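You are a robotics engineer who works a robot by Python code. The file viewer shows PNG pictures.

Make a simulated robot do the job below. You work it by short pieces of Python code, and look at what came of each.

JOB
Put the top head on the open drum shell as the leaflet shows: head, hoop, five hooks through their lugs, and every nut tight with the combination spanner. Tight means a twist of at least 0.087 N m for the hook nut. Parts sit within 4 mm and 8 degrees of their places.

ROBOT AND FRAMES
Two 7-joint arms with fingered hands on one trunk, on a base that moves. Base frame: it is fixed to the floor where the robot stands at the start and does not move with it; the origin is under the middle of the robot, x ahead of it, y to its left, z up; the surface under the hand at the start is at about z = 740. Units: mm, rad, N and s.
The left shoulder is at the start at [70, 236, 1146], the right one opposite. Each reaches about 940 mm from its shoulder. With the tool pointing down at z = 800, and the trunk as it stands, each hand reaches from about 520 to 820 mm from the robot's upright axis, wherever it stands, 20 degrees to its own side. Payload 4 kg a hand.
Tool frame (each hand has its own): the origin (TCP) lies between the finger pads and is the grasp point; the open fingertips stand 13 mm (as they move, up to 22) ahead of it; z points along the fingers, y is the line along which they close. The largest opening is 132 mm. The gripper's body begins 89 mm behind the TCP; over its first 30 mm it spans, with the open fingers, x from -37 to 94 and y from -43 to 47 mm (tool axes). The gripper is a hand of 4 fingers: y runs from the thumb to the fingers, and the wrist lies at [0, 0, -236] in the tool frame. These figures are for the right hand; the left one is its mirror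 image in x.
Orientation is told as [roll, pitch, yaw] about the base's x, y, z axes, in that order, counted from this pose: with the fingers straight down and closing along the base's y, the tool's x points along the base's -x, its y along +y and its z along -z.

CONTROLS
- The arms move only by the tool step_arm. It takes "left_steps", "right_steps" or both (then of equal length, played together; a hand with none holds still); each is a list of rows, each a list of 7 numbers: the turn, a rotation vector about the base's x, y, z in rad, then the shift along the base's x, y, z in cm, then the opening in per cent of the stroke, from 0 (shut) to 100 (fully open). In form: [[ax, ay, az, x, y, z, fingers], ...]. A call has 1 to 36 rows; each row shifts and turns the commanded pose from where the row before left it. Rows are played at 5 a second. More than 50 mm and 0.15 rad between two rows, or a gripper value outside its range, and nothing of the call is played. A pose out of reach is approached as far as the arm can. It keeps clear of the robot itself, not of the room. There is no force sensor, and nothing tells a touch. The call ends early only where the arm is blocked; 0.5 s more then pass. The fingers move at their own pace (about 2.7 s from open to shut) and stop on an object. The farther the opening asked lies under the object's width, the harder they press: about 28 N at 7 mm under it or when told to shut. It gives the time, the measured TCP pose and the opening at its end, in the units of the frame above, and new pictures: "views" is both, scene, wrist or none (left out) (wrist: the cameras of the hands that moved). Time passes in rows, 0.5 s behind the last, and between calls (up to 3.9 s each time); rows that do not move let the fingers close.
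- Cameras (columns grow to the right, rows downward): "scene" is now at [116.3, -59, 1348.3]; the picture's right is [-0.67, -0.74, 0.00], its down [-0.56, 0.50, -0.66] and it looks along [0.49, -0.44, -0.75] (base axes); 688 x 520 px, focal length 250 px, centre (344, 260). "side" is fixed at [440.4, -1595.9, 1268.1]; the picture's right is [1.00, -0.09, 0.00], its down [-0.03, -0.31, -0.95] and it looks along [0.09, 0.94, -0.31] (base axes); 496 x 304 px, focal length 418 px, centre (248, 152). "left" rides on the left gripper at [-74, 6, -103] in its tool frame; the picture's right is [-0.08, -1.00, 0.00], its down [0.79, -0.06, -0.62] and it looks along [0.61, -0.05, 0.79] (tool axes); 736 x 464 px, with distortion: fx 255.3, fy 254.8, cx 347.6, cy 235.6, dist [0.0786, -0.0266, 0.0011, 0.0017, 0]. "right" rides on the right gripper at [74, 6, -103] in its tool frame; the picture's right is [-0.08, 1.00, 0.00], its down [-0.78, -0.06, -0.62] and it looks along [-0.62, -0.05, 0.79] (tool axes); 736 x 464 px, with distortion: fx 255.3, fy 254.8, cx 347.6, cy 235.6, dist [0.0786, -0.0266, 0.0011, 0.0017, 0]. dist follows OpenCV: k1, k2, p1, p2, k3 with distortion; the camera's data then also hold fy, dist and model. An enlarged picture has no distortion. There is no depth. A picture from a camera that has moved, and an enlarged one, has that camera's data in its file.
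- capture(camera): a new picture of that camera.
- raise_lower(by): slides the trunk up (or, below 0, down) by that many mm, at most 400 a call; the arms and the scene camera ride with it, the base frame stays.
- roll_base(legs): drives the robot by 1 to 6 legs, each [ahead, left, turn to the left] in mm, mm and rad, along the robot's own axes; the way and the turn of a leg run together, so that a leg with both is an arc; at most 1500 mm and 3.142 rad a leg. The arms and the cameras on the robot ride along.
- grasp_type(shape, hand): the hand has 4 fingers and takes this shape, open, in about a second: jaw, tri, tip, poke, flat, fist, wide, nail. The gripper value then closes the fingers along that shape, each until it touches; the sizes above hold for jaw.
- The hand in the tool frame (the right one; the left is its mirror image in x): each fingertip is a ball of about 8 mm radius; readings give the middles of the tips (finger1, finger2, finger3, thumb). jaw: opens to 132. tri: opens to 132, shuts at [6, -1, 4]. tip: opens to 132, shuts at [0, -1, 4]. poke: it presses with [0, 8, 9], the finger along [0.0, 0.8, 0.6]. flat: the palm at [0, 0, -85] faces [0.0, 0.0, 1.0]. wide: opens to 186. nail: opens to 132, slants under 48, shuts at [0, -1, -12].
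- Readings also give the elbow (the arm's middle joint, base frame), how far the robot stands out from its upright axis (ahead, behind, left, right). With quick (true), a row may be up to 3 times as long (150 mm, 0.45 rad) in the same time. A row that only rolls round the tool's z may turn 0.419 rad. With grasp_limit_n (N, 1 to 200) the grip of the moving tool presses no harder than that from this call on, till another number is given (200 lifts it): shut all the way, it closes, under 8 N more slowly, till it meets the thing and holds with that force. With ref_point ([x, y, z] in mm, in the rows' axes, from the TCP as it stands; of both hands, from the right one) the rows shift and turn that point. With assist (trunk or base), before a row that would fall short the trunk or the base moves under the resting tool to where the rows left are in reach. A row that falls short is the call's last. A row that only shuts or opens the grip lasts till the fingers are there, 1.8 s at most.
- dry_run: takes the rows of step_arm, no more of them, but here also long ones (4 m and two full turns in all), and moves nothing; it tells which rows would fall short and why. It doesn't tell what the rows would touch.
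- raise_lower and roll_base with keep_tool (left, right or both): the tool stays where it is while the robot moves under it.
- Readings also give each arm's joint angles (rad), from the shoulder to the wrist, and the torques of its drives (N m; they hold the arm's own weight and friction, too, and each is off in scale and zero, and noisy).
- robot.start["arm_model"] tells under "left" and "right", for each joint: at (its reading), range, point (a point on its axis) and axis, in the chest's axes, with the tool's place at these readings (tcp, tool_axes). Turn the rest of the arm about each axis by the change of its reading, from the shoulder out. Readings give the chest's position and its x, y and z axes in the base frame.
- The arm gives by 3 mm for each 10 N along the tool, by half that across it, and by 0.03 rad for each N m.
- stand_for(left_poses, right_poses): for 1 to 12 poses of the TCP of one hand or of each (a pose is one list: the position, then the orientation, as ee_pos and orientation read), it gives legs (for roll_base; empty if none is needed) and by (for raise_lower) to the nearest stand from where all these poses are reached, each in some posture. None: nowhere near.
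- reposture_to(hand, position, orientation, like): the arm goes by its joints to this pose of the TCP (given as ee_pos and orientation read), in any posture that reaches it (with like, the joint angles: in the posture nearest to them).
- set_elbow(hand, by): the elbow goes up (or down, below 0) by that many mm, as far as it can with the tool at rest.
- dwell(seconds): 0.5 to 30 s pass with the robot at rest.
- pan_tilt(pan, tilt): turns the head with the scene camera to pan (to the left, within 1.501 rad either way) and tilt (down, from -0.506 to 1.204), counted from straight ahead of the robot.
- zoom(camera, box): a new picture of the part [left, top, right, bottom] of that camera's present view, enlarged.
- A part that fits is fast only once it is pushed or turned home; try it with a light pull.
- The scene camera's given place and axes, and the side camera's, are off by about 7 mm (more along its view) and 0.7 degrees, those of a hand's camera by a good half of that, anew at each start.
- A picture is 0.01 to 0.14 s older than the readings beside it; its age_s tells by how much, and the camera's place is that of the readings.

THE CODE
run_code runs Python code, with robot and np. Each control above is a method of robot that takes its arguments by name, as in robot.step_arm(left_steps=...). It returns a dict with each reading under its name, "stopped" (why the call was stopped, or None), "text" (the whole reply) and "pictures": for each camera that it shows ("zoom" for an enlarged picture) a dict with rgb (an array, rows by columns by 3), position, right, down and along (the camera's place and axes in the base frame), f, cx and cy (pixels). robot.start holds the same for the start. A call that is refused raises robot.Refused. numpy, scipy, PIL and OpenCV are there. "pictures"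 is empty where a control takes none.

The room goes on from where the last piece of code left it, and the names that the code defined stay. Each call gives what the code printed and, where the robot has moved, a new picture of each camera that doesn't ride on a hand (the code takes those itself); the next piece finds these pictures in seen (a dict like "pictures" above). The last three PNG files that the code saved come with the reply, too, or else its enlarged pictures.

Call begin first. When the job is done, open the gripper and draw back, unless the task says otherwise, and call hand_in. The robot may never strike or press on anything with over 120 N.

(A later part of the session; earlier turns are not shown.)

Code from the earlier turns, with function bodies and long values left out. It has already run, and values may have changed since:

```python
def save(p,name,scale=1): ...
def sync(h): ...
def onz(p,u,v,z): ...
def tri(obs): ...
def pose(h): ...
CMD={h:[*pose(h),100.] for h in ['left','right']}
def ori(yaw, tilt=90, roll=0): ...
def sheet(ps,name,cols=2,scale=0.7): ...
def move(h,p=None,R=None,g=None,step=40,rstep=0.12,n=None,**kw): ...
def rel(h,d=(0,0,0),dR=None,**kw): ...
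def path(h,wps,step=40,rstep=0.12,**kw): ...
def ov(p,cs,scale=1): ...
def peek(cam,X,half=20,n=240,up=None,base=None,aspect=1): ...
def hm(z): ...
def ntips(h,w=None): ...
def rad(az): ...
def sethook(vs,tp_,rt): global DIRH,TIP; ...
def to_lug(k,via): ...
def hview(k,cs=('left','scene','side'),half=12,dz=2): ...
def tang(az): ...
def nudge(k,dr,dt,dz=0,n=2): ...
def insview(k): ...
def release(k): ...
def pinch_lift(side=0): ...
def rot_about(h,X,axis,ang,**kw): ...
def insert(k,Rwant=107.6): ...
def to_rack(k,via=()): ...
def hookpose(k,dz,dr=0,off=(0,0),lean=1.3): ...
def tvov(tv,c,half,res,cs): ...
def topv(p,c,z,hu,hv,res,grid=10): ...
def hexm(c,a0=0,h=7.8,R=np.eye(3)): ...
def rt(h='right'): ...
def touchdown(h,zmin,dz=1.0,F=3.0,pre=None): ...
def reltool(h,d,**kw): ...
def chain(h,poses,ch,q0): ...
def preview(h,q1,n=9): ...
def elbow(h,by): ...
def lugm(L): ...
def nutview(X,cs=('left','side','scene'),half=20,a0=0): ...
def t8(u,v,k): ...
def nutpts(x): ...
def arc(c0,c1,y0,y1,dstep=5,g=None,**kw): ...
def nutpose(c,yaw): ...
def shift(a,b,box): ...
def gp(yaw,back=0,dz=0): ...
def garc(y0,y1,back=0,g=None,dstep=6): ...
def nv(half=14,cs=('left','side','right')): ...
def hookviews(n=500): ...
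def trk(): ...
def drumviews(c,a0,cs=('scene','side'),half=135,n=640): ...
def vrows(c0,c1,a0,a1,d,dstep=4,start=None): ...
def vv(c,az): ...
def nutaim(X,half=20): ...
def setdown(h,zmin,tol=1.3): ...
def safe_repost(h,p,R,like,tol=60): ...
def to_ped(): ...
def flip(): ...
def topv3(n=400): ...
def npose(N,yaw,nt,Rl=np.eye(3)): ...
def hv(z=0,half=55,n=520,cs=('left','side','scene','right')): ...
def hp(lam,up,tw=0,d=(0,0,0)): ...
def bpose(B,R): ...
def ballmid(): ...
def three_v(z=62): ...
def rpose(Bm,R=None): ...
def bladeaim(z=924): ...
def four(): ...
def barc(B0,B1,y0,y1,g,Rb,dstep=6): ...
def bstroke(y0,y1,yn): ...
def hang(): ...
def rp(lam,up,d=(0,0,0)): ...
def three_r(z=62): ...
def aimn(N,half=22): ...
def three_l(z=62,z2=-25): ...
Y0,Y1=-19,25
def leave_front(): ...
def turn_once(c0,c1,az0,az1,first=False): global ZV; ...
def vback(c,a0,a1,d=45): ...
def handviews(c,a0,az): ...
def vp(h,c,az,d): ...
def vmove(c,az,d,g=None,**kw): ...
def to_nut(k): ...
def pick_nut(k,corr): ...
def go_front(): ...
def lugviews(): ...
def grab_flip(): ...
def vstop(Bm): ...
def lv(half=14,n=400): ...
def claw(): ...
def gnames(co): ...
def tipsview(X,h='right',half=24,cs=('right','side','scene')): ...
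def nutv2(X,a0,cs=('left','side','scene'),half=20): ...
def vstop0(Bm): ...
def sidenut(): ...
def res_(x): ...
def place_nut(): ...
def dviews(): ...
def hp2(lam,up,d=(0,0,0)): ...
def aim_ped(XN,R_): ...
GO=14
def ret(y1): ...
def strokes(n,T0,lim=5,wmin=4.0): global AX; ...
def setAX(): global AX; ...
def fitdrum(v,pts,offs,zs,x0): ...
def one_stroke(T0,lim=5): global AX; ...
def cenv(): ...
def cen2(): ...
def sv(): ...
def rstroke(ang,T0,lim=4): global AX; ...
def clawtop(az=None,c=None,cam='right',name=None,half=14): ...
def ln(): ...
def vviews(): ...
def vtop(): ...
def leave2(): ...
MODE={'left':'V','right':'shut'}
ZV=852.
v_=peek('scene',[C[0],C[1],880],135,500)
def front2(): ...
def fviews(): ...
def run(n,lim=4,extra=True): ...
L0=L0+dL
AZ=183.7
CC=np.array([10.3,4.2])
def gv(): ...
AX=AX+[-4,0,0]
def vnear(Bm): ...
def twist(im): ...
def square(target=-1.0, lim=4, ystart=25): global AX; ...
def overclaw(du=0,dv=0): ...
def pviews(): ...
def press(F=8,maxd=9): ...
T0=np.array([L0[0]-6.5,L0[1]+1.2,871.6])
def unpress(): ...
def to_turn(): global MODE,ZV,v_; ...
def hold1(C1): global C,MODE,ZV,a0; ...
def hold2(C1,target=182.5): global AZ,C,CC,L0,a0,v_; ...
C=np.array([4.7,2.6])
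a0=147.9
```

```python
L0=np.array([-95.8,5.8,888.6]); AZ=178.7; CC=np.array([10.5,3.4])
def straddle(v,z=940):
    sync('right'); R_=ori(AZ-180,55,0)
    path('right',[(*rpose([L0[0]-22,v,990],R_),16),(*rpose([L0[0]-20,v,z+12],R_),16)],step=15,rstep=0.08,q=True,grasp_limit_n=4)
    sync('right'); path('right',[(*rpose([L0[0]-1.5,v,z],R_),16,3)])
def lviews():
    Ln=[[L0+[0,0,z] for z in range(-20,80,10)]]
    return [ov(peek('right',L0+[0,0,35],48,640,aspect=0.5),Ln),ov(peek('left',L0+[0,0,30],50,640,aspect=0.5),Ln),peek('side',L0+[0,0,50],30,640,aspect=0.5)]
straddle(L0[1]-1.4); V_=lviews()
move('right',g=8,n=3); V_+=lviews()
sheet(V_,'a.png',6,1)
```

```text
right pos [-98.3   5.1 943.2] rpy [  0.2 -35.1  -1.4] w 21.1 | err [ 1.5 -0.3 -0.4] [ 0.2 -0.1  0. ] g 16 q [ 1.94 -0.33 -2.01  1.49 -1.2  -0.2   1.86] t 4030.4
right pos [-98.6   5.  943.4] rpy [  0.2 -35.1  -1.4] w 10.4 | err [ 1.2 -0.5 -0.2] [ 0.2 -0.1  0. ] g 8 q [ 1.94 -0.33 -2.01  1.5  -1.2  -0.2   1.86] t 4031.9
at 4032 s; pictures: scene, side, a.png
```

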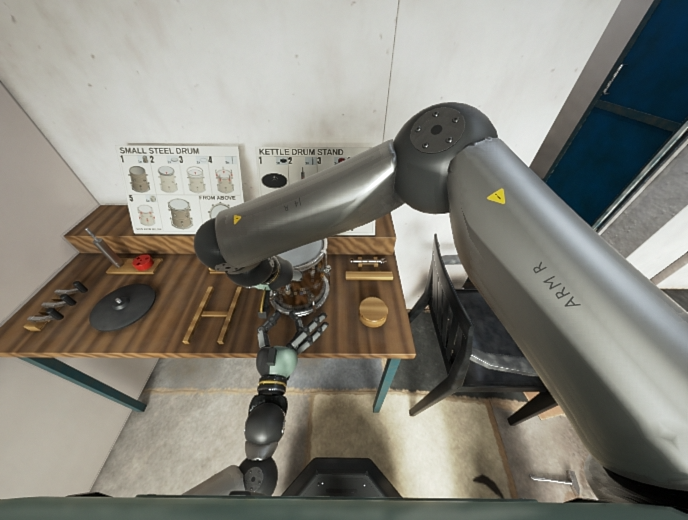

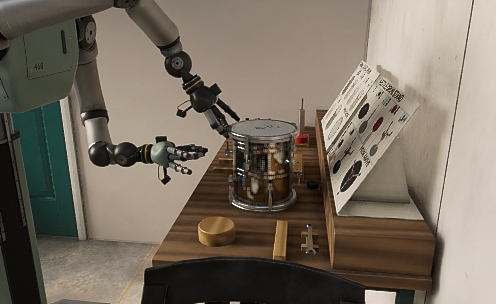

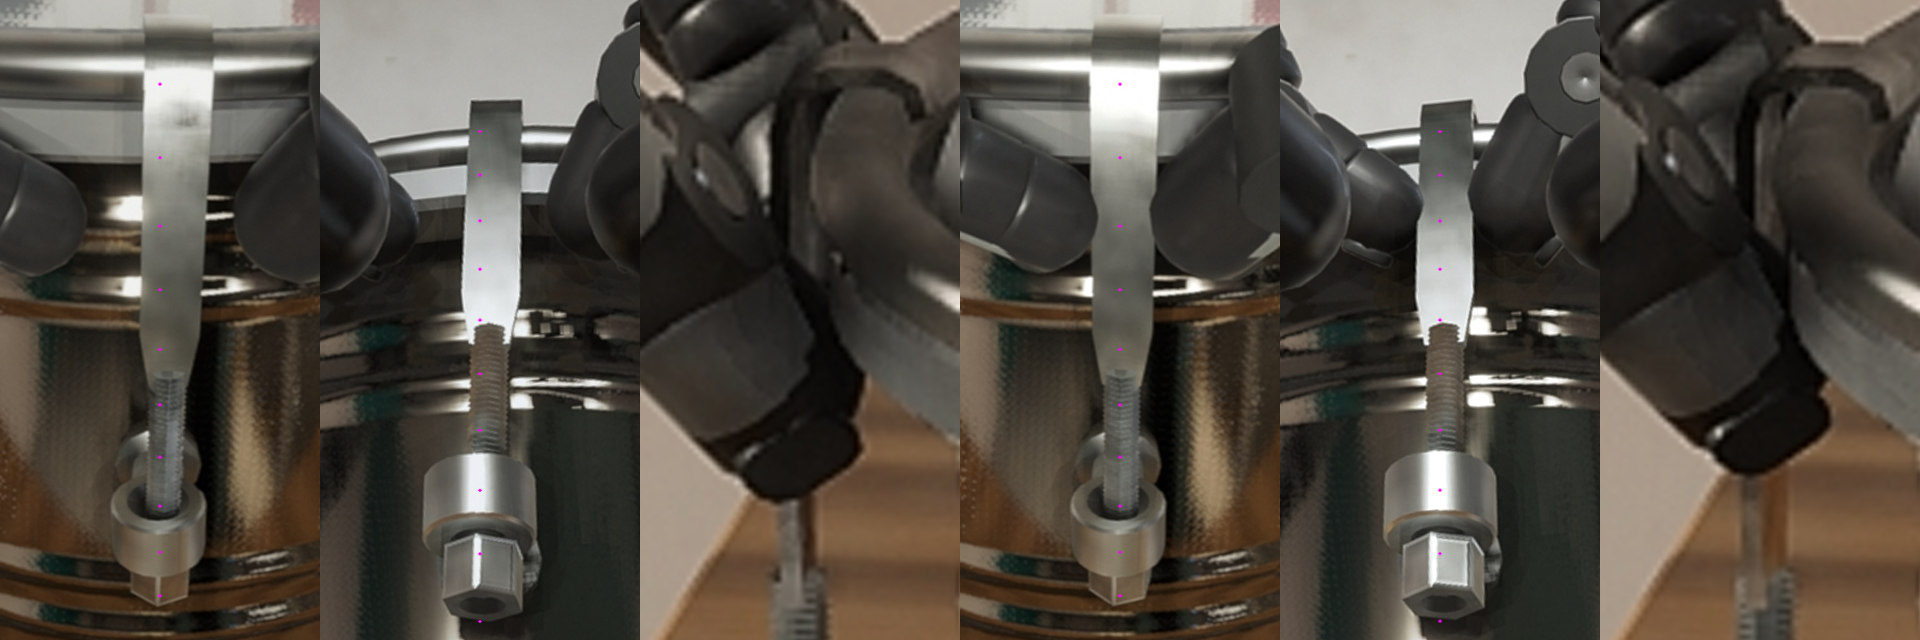

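```python
rel('right',[0,1.2,0],n=2,q=True); move('right',g=17,n=3,q=True); vtop(); print(twist(clawtop()))
def to_nutL():
    global AX,T0
    sync('left'); AX=np.array([L0[0]-2.3,L0[1]+0.5,871.0]); T0=np.array([L0[0]-6.0,L0[1]+1.2,871.0])
    path('left',[(*gp(Y0,40),GO),(*gp(Y0,14),GO)],step=12,q=True); setAX_=pose('left')[0]-CMD['left'][0]; AX=AX-0.7*setAX_
    path('left',[(*gp(Y0,4),GO),(*gp(Y0),GO,2),(None,None,GO,1)],step=12)
to_nutL(); sheet(fviews(),'a.png',4,1)
```

```text
(nan, nan, nan)
left pos [-101.2    5.4  869.8] rpy [-178.5   86.2  -17.8] w 19.8 | err [ 1.2 -1.4 -0.4] [ 0.2  0.1 -0.3] g 14 q [-0.    0.76 -0.93  1.91  0.7   0.03 -1.05] t 4039.9
at 4040 s; pictures: scene, side, a.png
```

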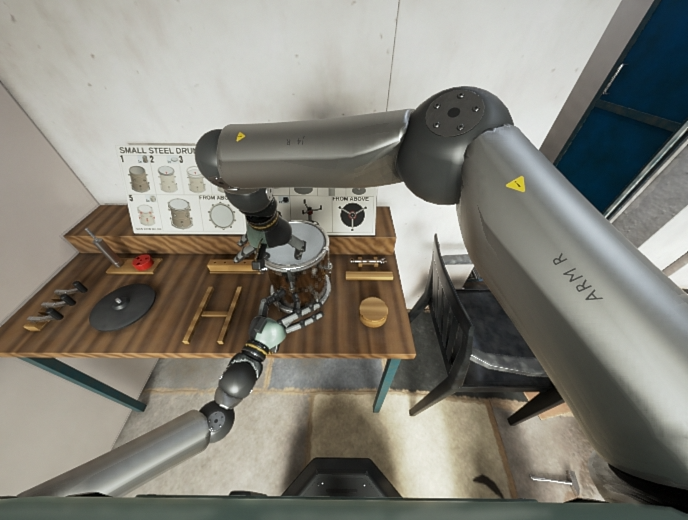

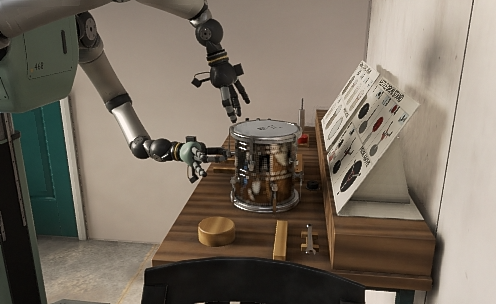

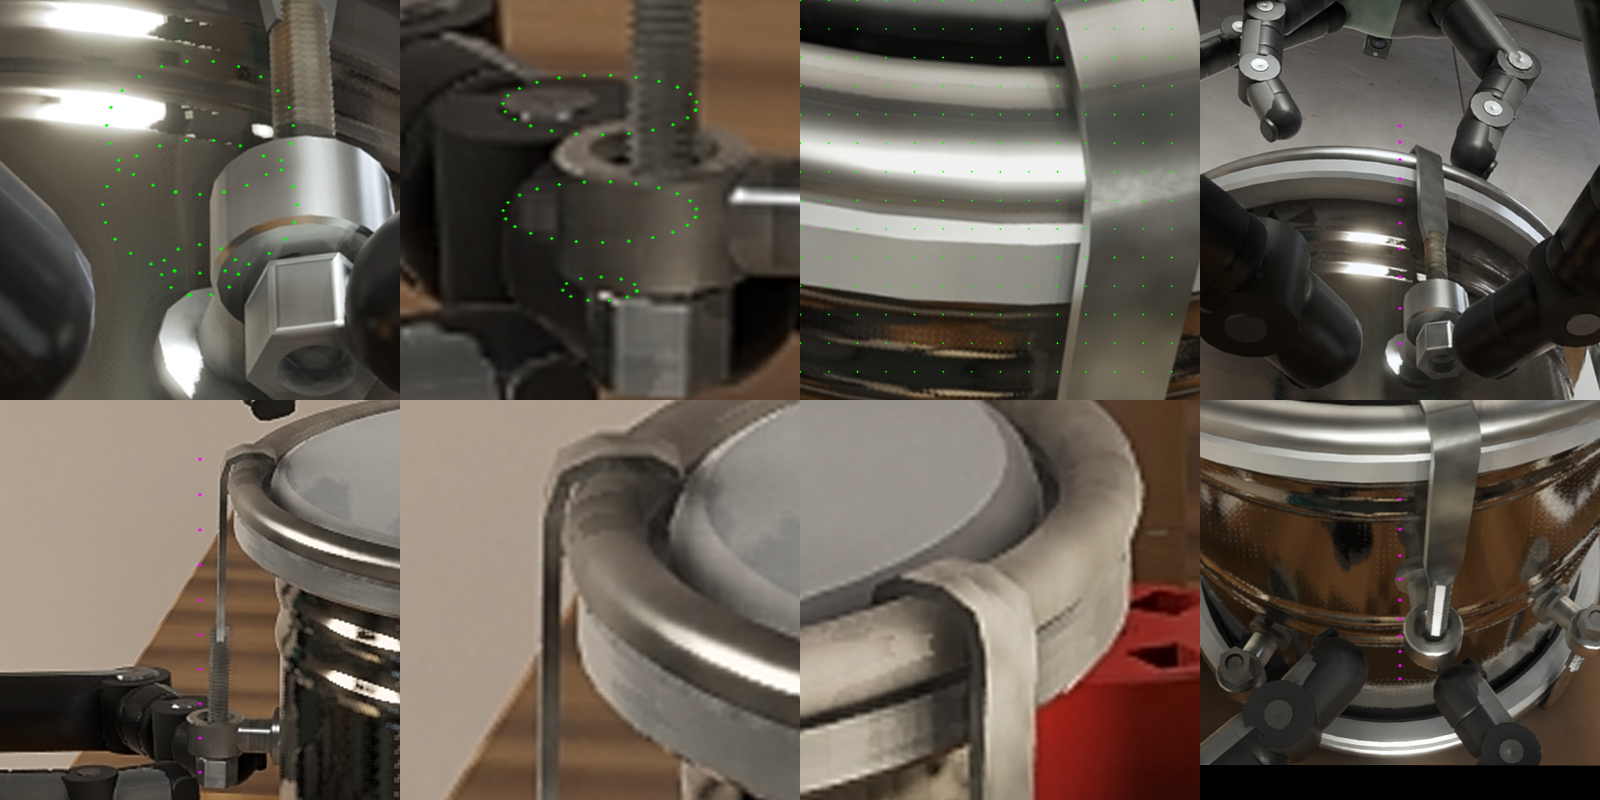

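```python
def vtop():
    sync('right'); reltool('right',[0,0,-18],step=8,q=True)
    p_=CMD['right'][0].copy()
    if p_[2]<990: p_[2]=992; move('right',p_,step=15,q=True)
    move('right',*rpose([L0[0]+25,L0[1],992],ori(AZ-180,72,0)),g=45,step=15,rstep=0.08,q=True)
vr=peek('right',L0+[0,0,30],45,400); vs=peek('side',L0+[0,0,-8],16,400)
Xl,er=tri([(vr,234,232),(vs,253,147)]); print(Xl,er)
a_=onz(vr,34,262,835); b_=onz(vr,390,220,835); d_=b_-a_; print(a_,b_,np.linalg.norm(d_),np.degrees(np.arctan2(d_[1],d_[0]))+270)
path('left',[(*gp(Y0,30),GO)],step=10,q=True)
save(peek('scene',[12,0,900],135,700),'a.png'); save(peek('side',[12,0,915],115,700,aspect=1.3),'b.png')
```

```text
[-90.391  -3.669 888.109] [0.637 0.637]
[-72.15   59.215 835.   ] [-68.318 -62.721 835.   ] 121.99661939986106 181.80021652132507
at 4041 s; pictures: scene, side, a.png, b.png
```

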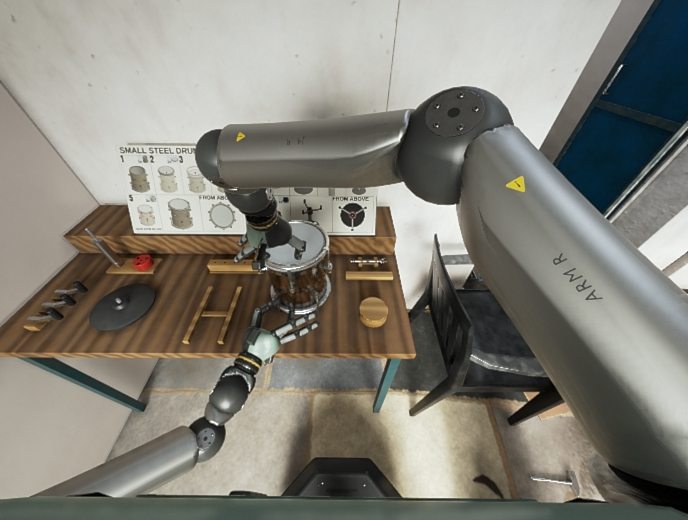

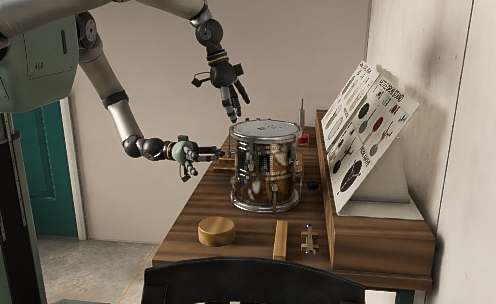

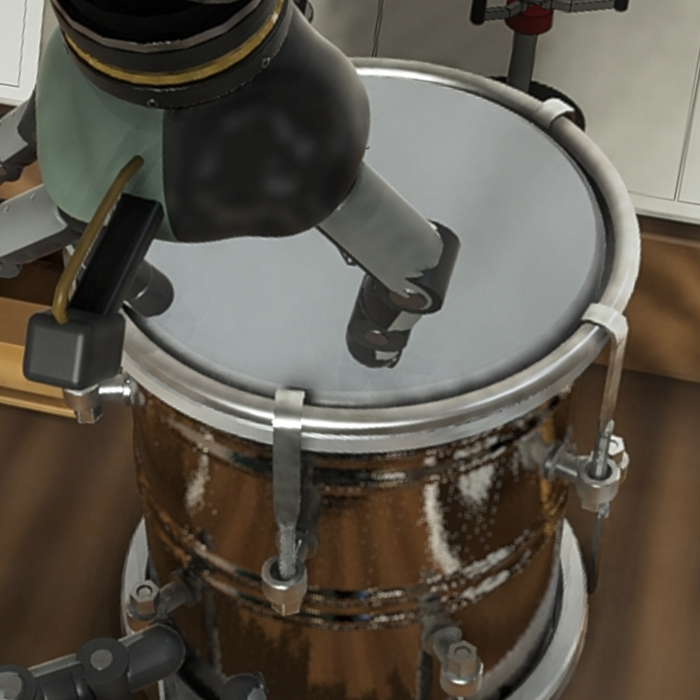

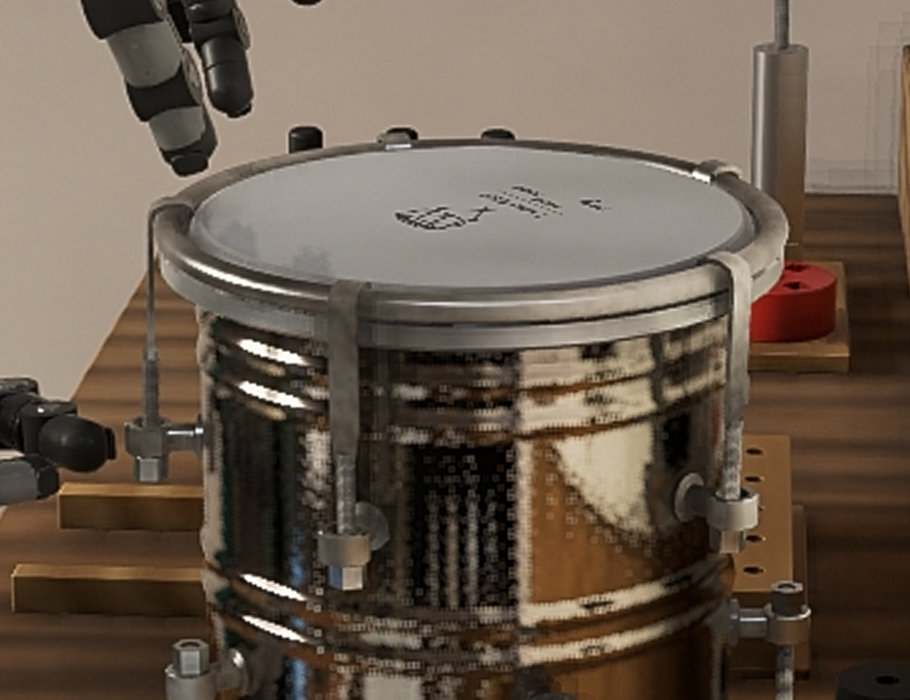

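```python
L0=np.array([-90.4,-3.6,888.6]); AZ=181.8; CC=np.array([15.8,-0.3])
sync('right'); move('right',*rpose([L0[0]+25,L0[1],992],ori(AZ-180,72,0)),g=45,step=10,rstep=0.08,q=True)
to_nutL(); print(twist(clawtop())); sheet(fviews(),'a.png',4,1)
```

```text
left pos [-97.9  -2.1 870.1] rpy [-179.8   86.1  -18.5] w 19.8 | err [-0.7  0.1 -1.6] [0.1 0.1 0.3] g 14 q [ 0.    0.73 -0.92  1.9   0.69  0.01 -1.07] t 4043.9
(np.float64(8.446439080503447), np.float64(-0.7938654965192253), np.float64(0.9))
at 4044 s; pictures: scene, side, a.png
```

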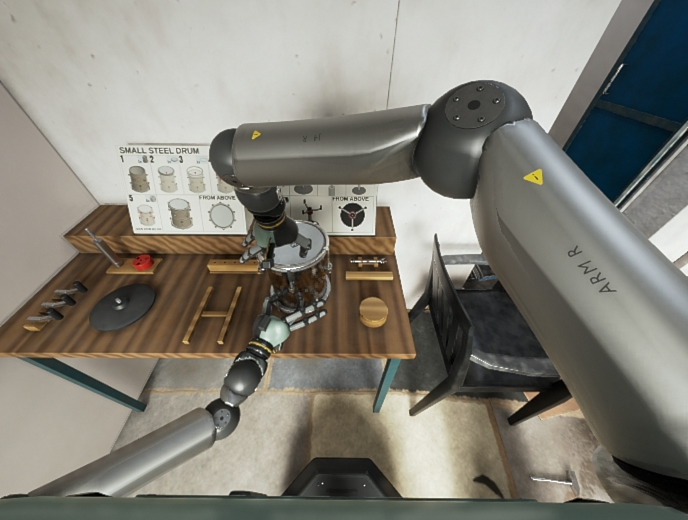

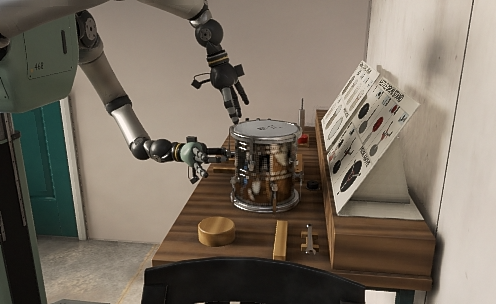

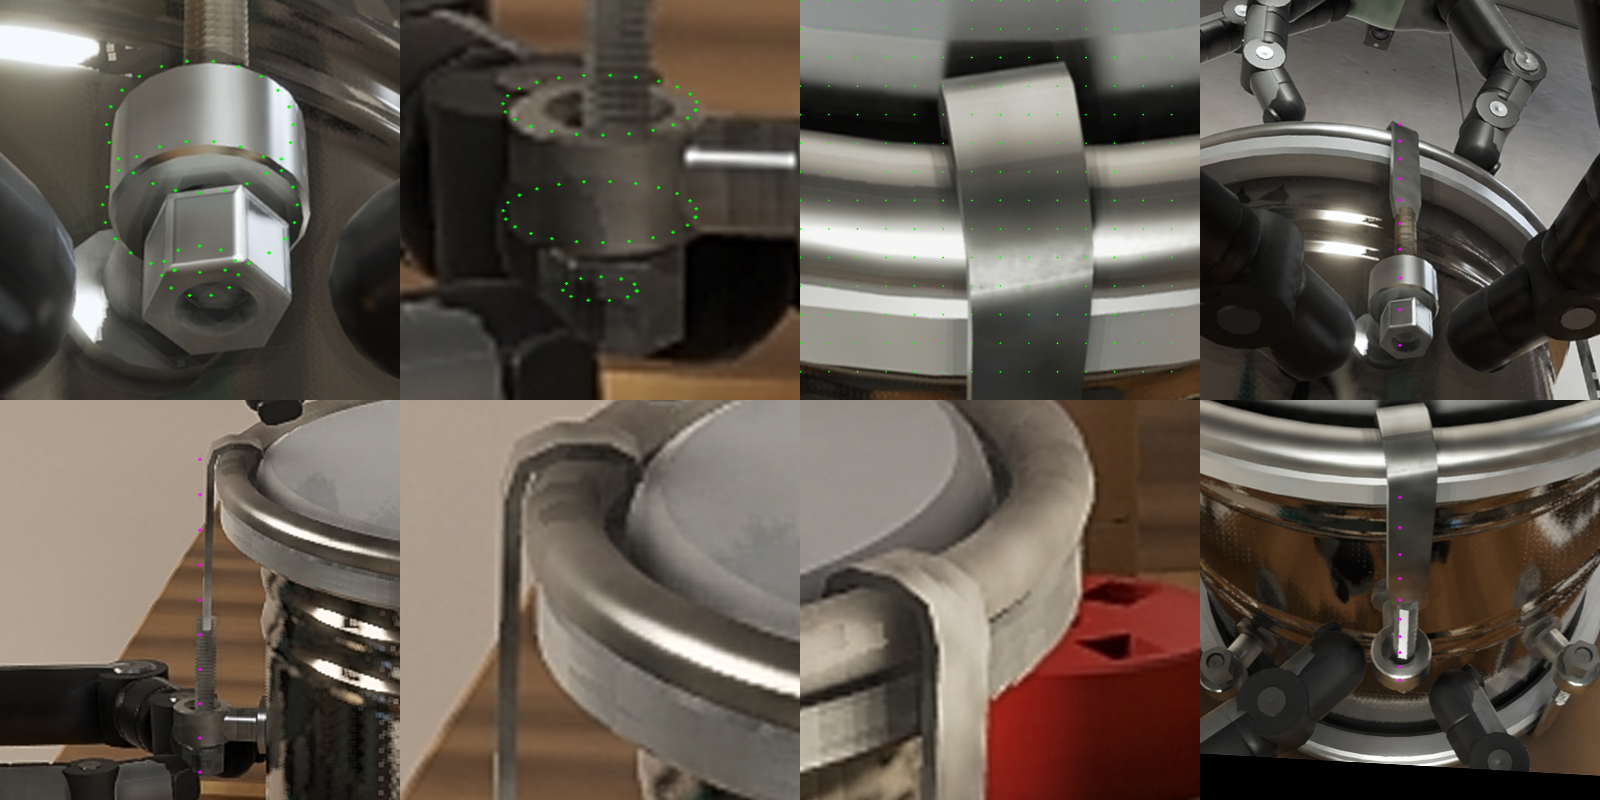

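```python
T0=np.array([L0[0]-5.8,L0[1]+0.8,870.6])
YS,im2=square(target=-2.0,ystart=3)
overclaw(0,0); rot_about('right',ntips('right')[0]-[0,0,8],rad(AZ-180),-6,q=True)
sheet([im2]+pviews()+[ln()],'a.png',4,0.8)
```

```text
yaw 3.0 twist 9.9 (hoop -0.8) x 0.8 w 7.6
yaw -6.5 twist 3.1 (hoop -0.6) x 0.2 w 7.4
yaw -10.6 twist -0.8 (hoop -0.9) x 1.4 w 7.4
right pos [-85.6  -9.7 982.1] rpy [  0.4 -17.8   1.8] w 0.0 | err [-0.9 -0.3 -0.9] [0.4 0.2 0.1] g 0 q [ 1.97 -0.22 -1.92  1.32 -1.21  0.18  1.52] t 4054.0
at 4055 s; pictures: scene, side, a.png
```

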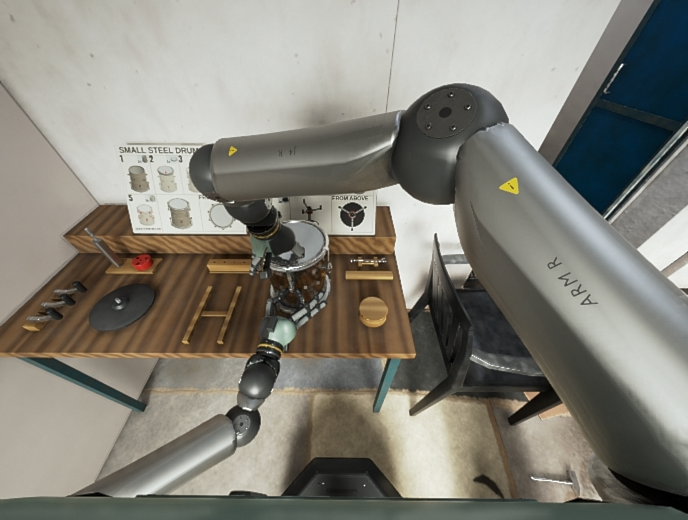

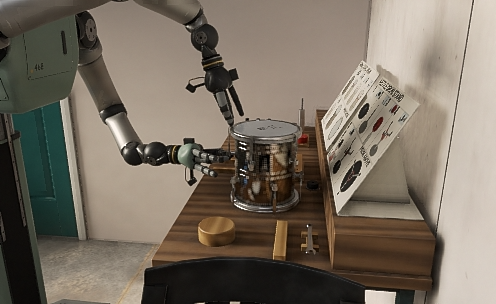

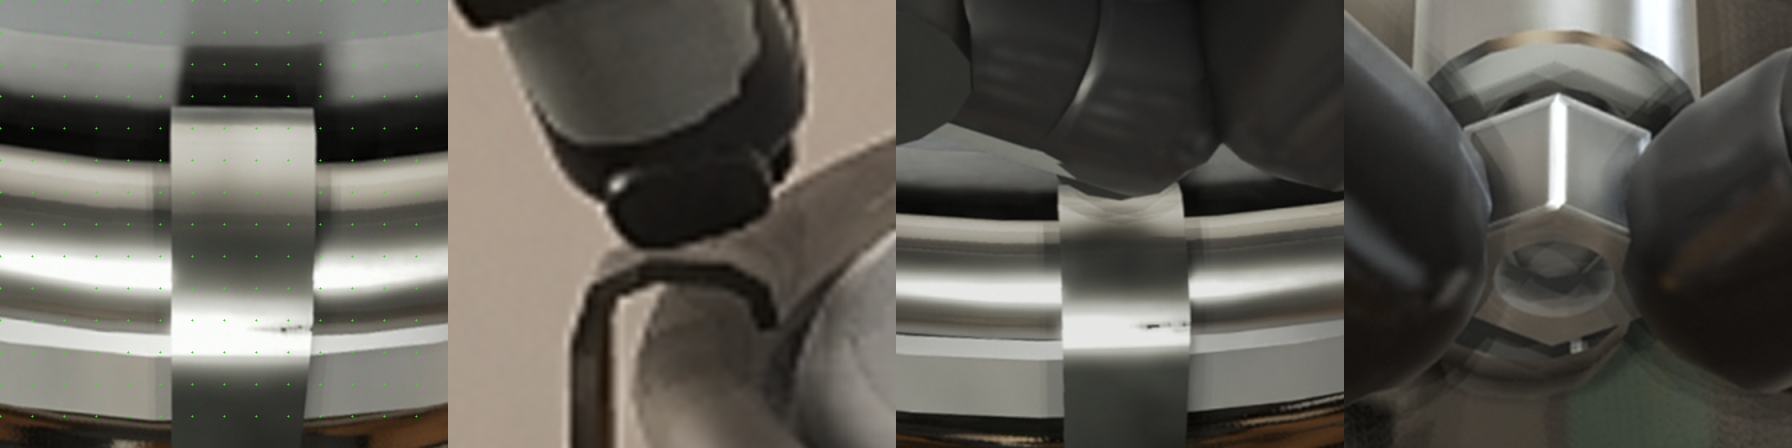

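```python
rel('right',[1.5,0,0],n=1,q=True); press()
def finish_arc():
    path('left',garc(YS,Y1,0,0),q=True); path('left',[(None,None,GO,1),(None,None,GO,1)]+ret(Y1),q=True)
finish_arc(); A_=pviews()
V_=run(8,4)
sheet(A_+V_+pviews()+[peek('side',L0+[0,0,-10],14,560)],'a.png',5,0.65)
```

```text
983.6 f -0.2 | 982.4 f 0.1 | 981.6 f -0.3 | 981.0 f 3.0 | 980.7 f 4.1 | 980.6 f 6.4 | 980.6 f 5.6 | 980.4 f 8.2 | 
AX [-91.3  -2.6 875.2] [-96.5  -2.1 870.6]
at 4118 s; pictures: scene, side, a.png
```

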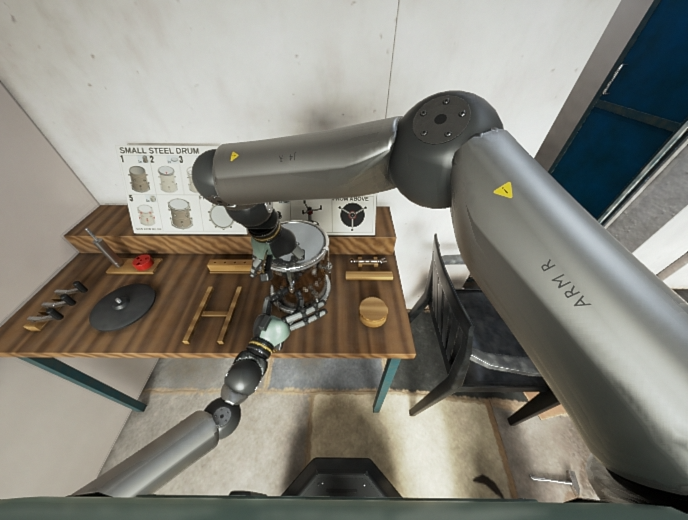

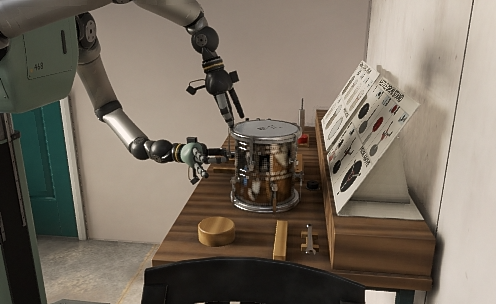

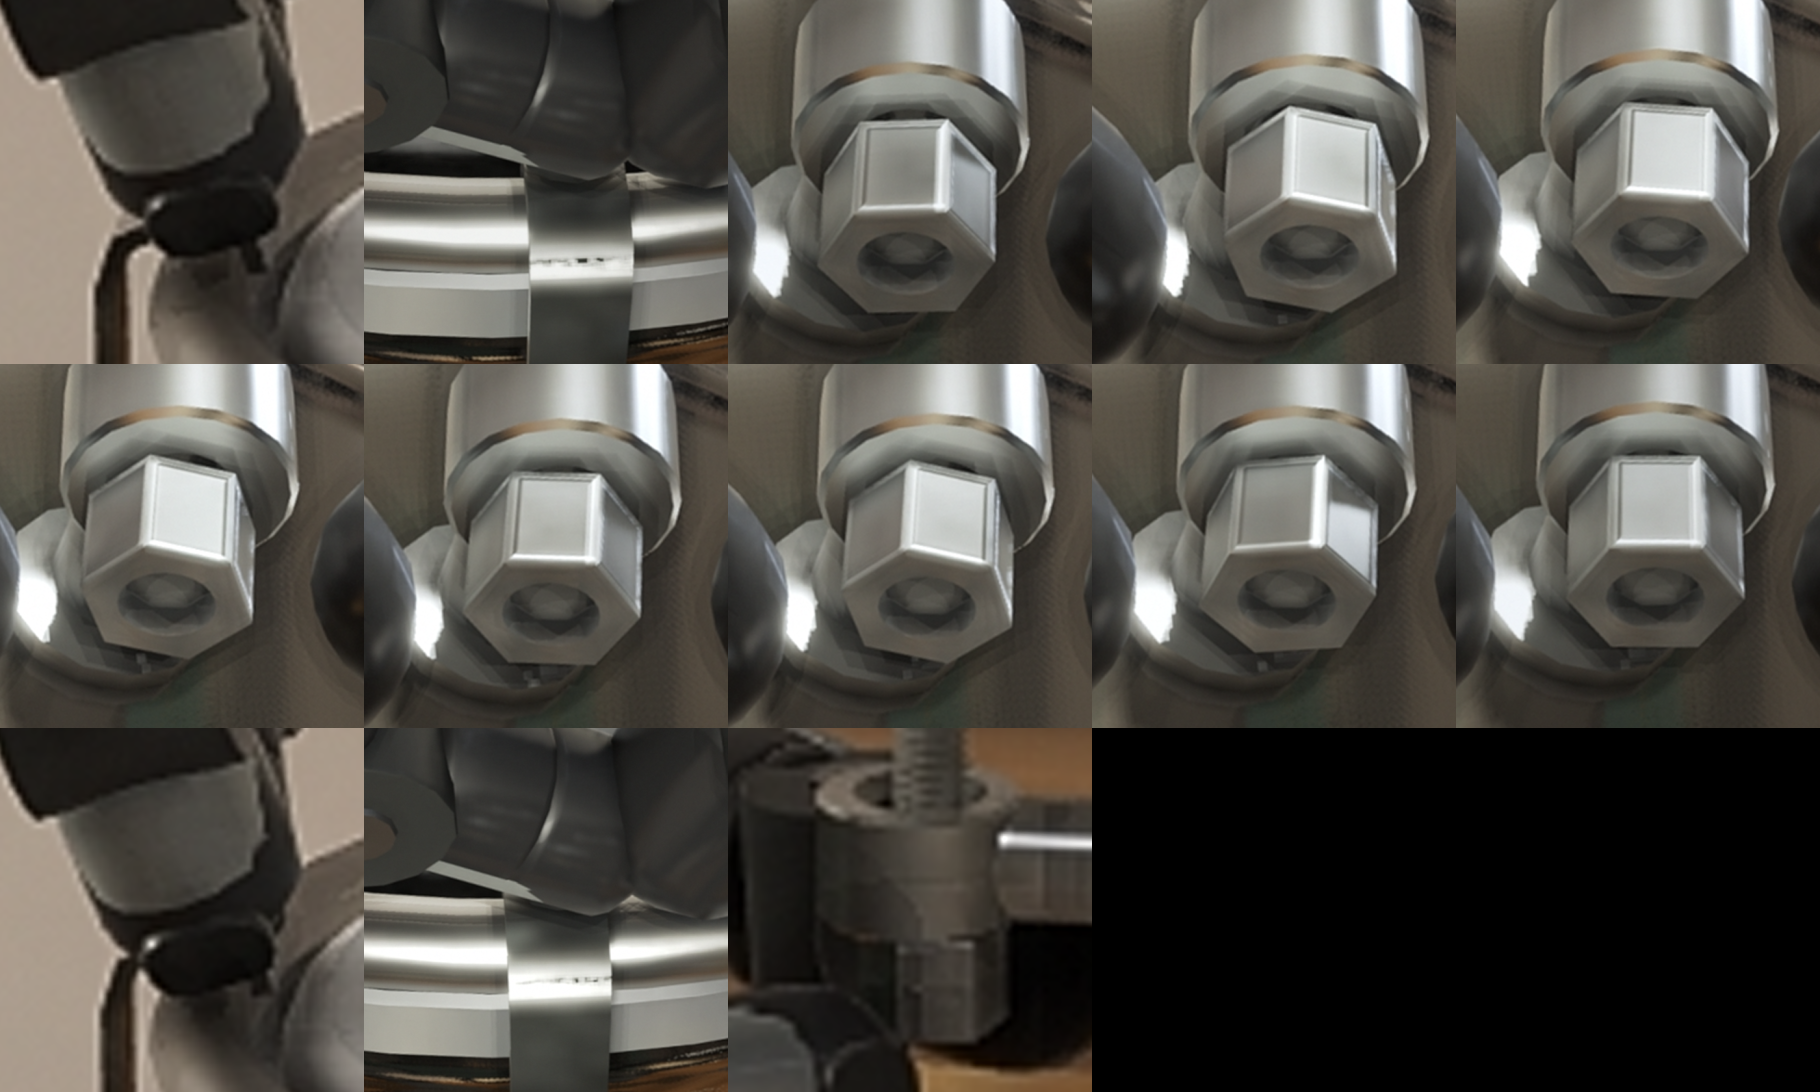

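```python
T0=np.array([L0[0]-5.8,L0[1]+0.8,871.2])
V_=run(10,4)
sheet(V_+pviews()+[peek('side',L0+[0,0,-10],14,560)],'a.png',5,0.65)
```

```text
AX [-90.3  -3.2 881.8] [-95.1  -1.3 870.6]
at 4188 s; pictures: scene, side, a.png
```

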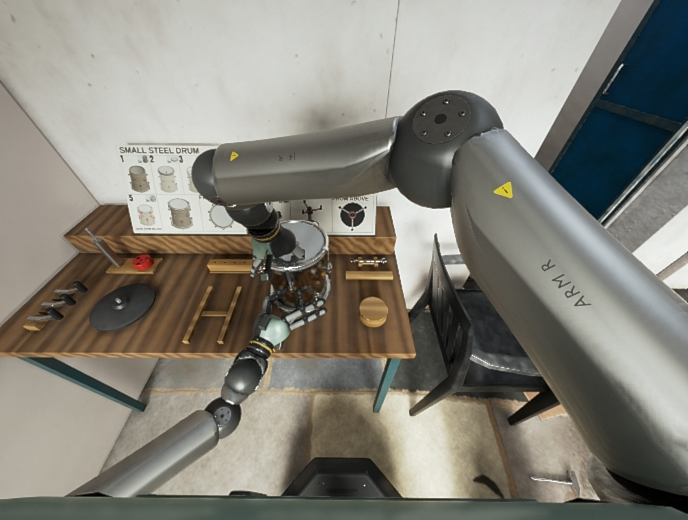

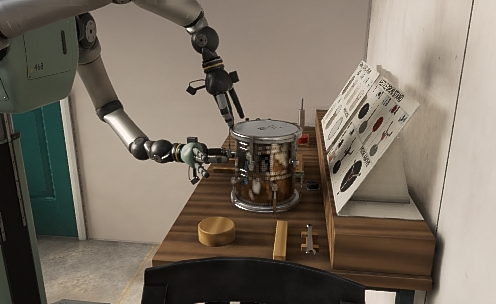

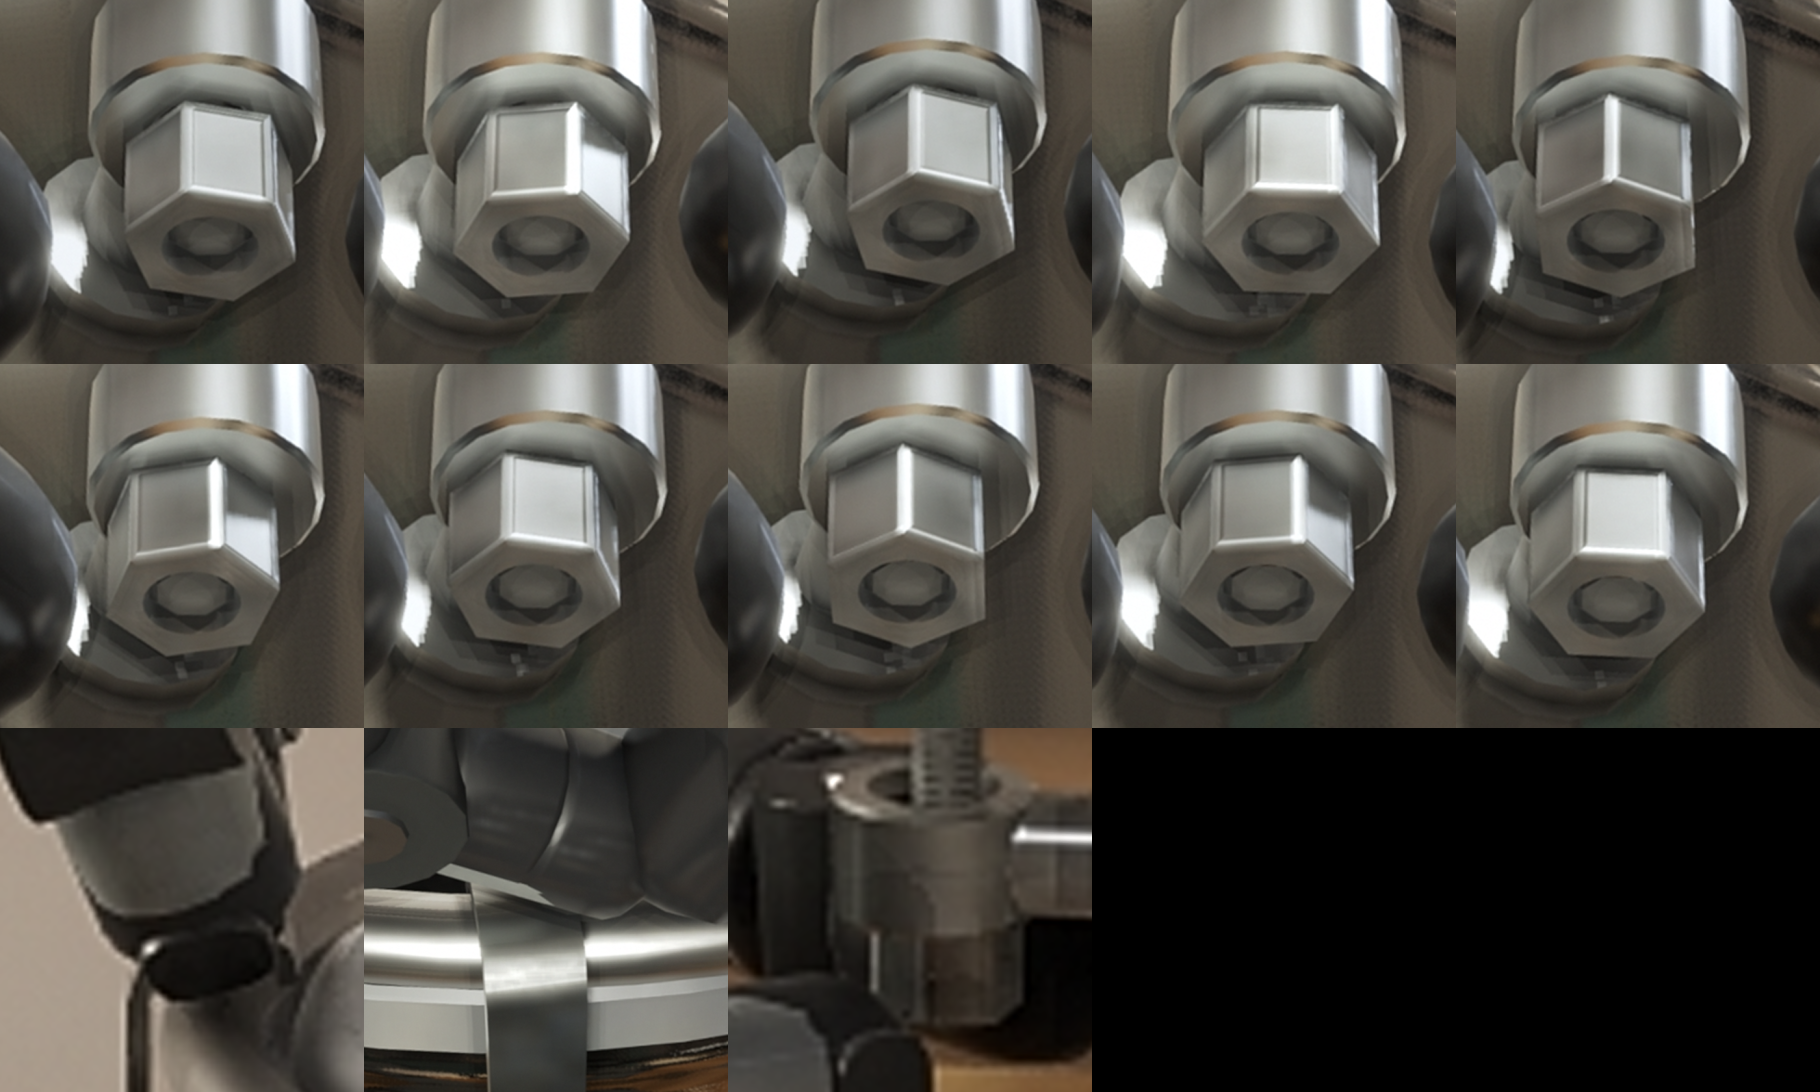

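```python
unpress(); print(twist(clawtop())); sheet(fviews(),'a.png',4,1)
```

```text
(np.float64(6.927957460814237), np.float64(-0.23303734645290042), np.float64(-2.575))
at 4190 s; pictures: scene, side, a.png
```

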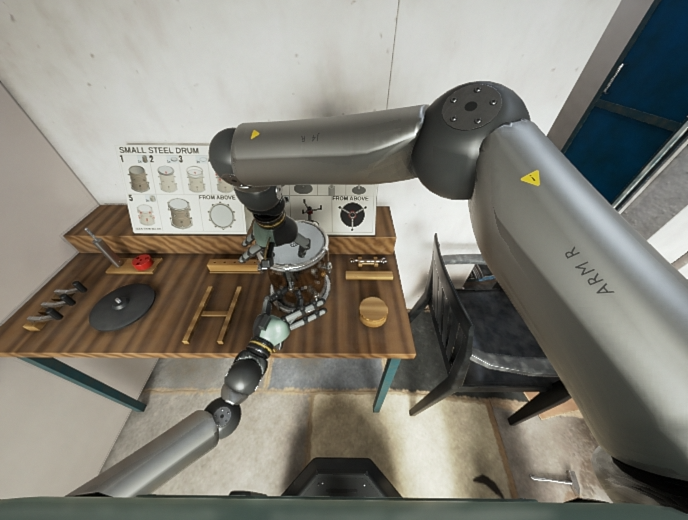

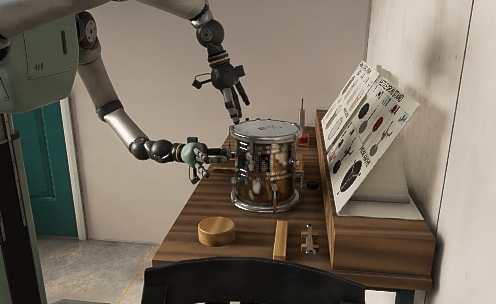

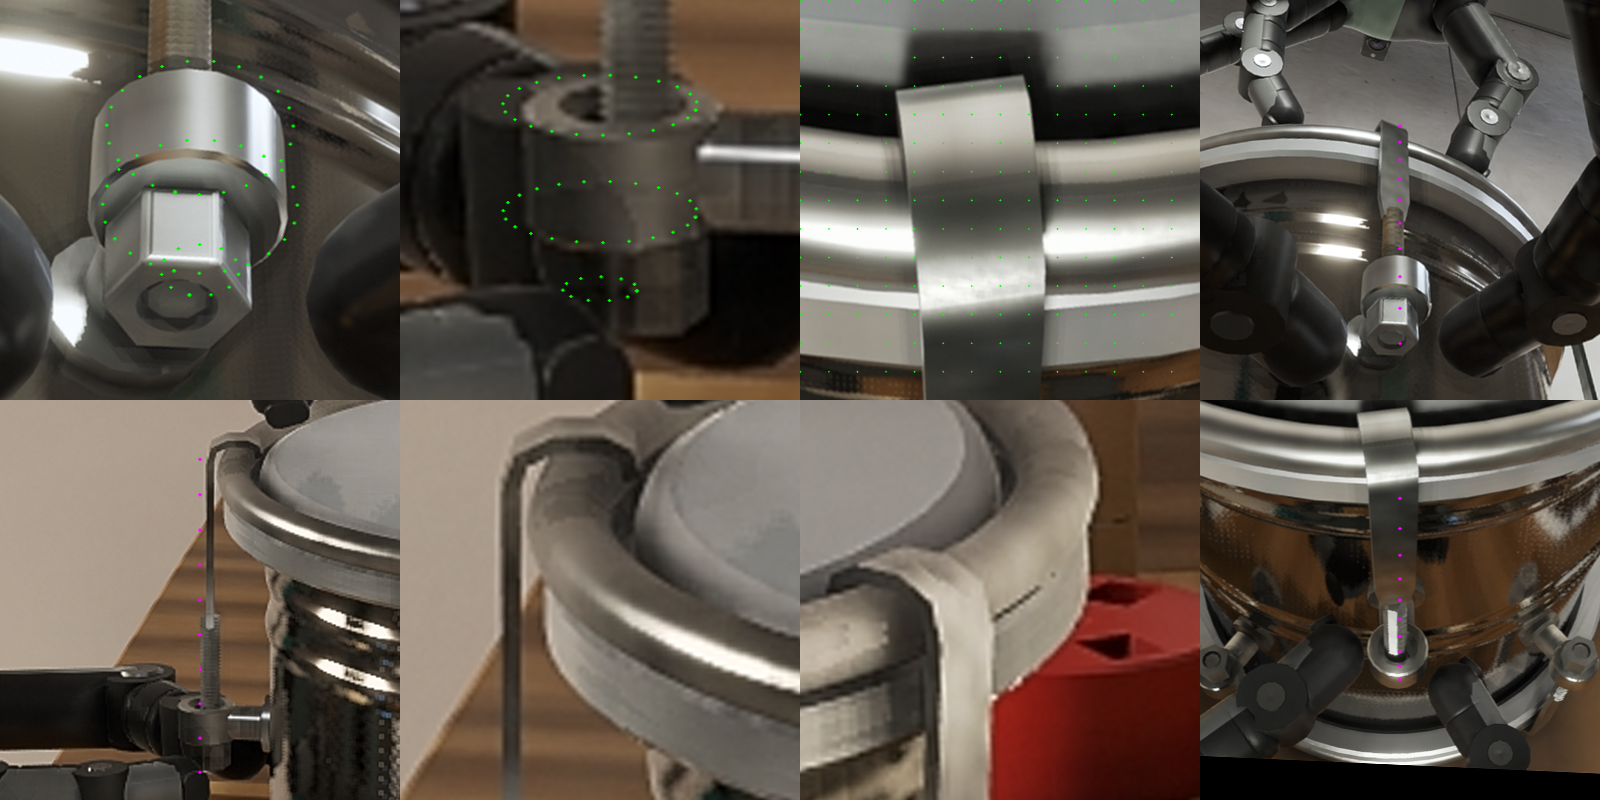

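```python
def shiftL(d):
    global L0,CC,AX,T0
    d=np.r_[d,0.]; L0=L0+d; CC=CC+d[:2]; AX=AX+d; T0=T0+d; path('left',[(*gp(Y0),GO,2)],q=True)
shiftL([1.2,0.7])
YS,im2=square(target=-2.5,ystart=20)
overclaw(0.5,1.0); rot_about('right',ntips('right')[0]-[0,0,8],rad(AZ-180),-6,q=True)
sheet([im2]+pviews()+[ln()],'a.png',4,0.8)
```

```text
yaw 20.0 twist 6.8 (hoop -1.0) x -1.6 w 6.0
yaw 12.5 twist 7.0 (hoop -0.9) x -1.4 w 5.7
yaw 4.9 twist 6.6 (hoop -1.3) x -0.8 w 5.2
yaw -2.3 twist 6.1 (hoop -1.1) x -1.1 w 5.1
yaw -9.2 twist 6.0 (hoop -1.0) x -1.0 w 5.1
yaw -16.0 twist 4.6 (hoop -1.0) x -0.8 w 5.1
yaw -21.7 twist -0.5 (hoop -1.0) x -0.0 w 5.3
yaw -22.0 twist -0.9 (hoop -0.9) x 0.2 w 5.3
right pos [-84.2  -6.9 982.4] rpy [  0.1 -17.9   1.8] w 0.0 | err [-1.2  0.8 -0.6] [0.1 0.1 0. ] g 0 q [ 1.96 -0.23 -1.92  1.29 -1.23  0.17  1.51] t 4204.1
at 4205 s; pictures: scene, side, a.png
```

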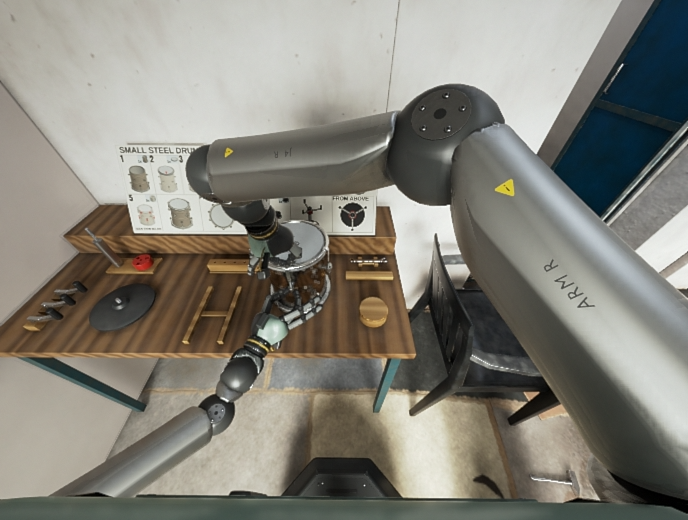

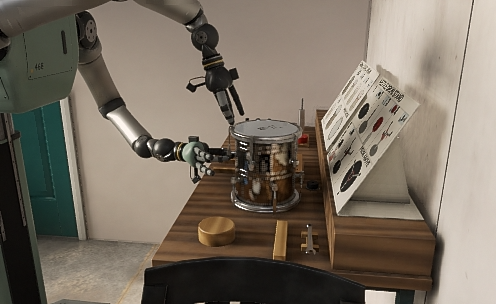

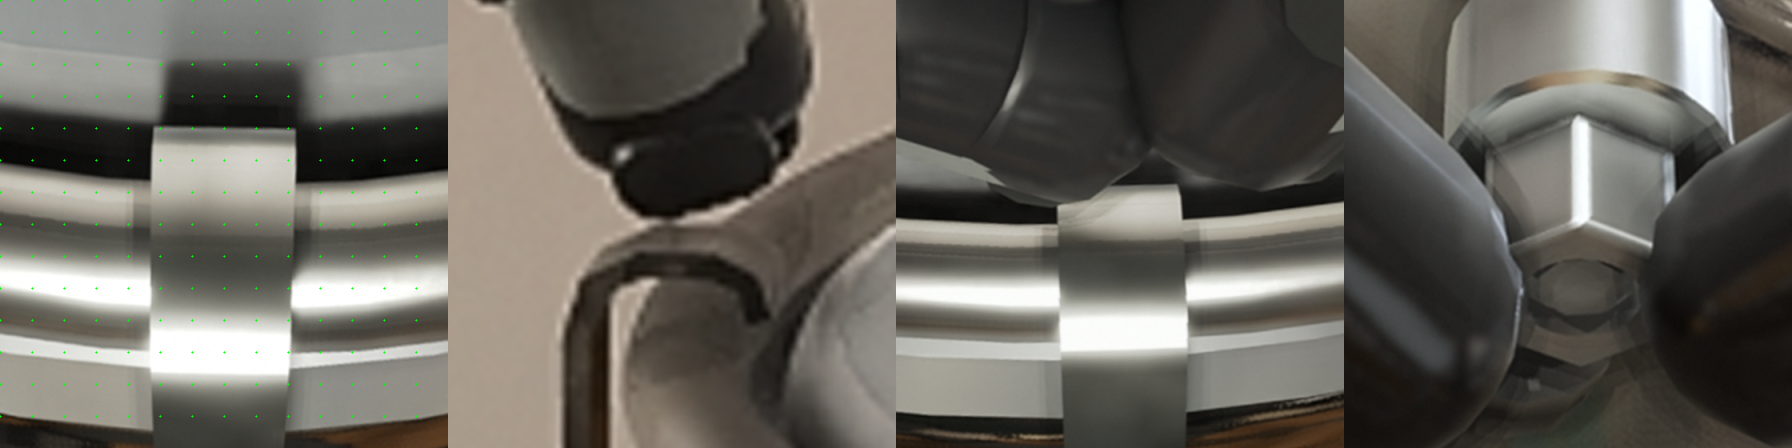

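```python
rel('right',[0.5,-4.6,0],n=2,q=True); press(9,10); A_=pviews()
finish_arc(); V_=[ln()]+run(3,4)
sheet(A_+V_+pviews(),'a.png',4,0.65)
```

```text
984.1 f 0.7 | 983.5 f -0.1 | 983.1 f 1.5 | 980.7 f 4.5 | 980.6 f 4.1 | 980.2 f 6.2 | 980.2 f 6.7 | 980.9 f 10.0 | 
AX [-89.6  -3.  883.8] [-95.5  -1.4 871. ]
at 4237 s; pictures: scene, side, a.png
```

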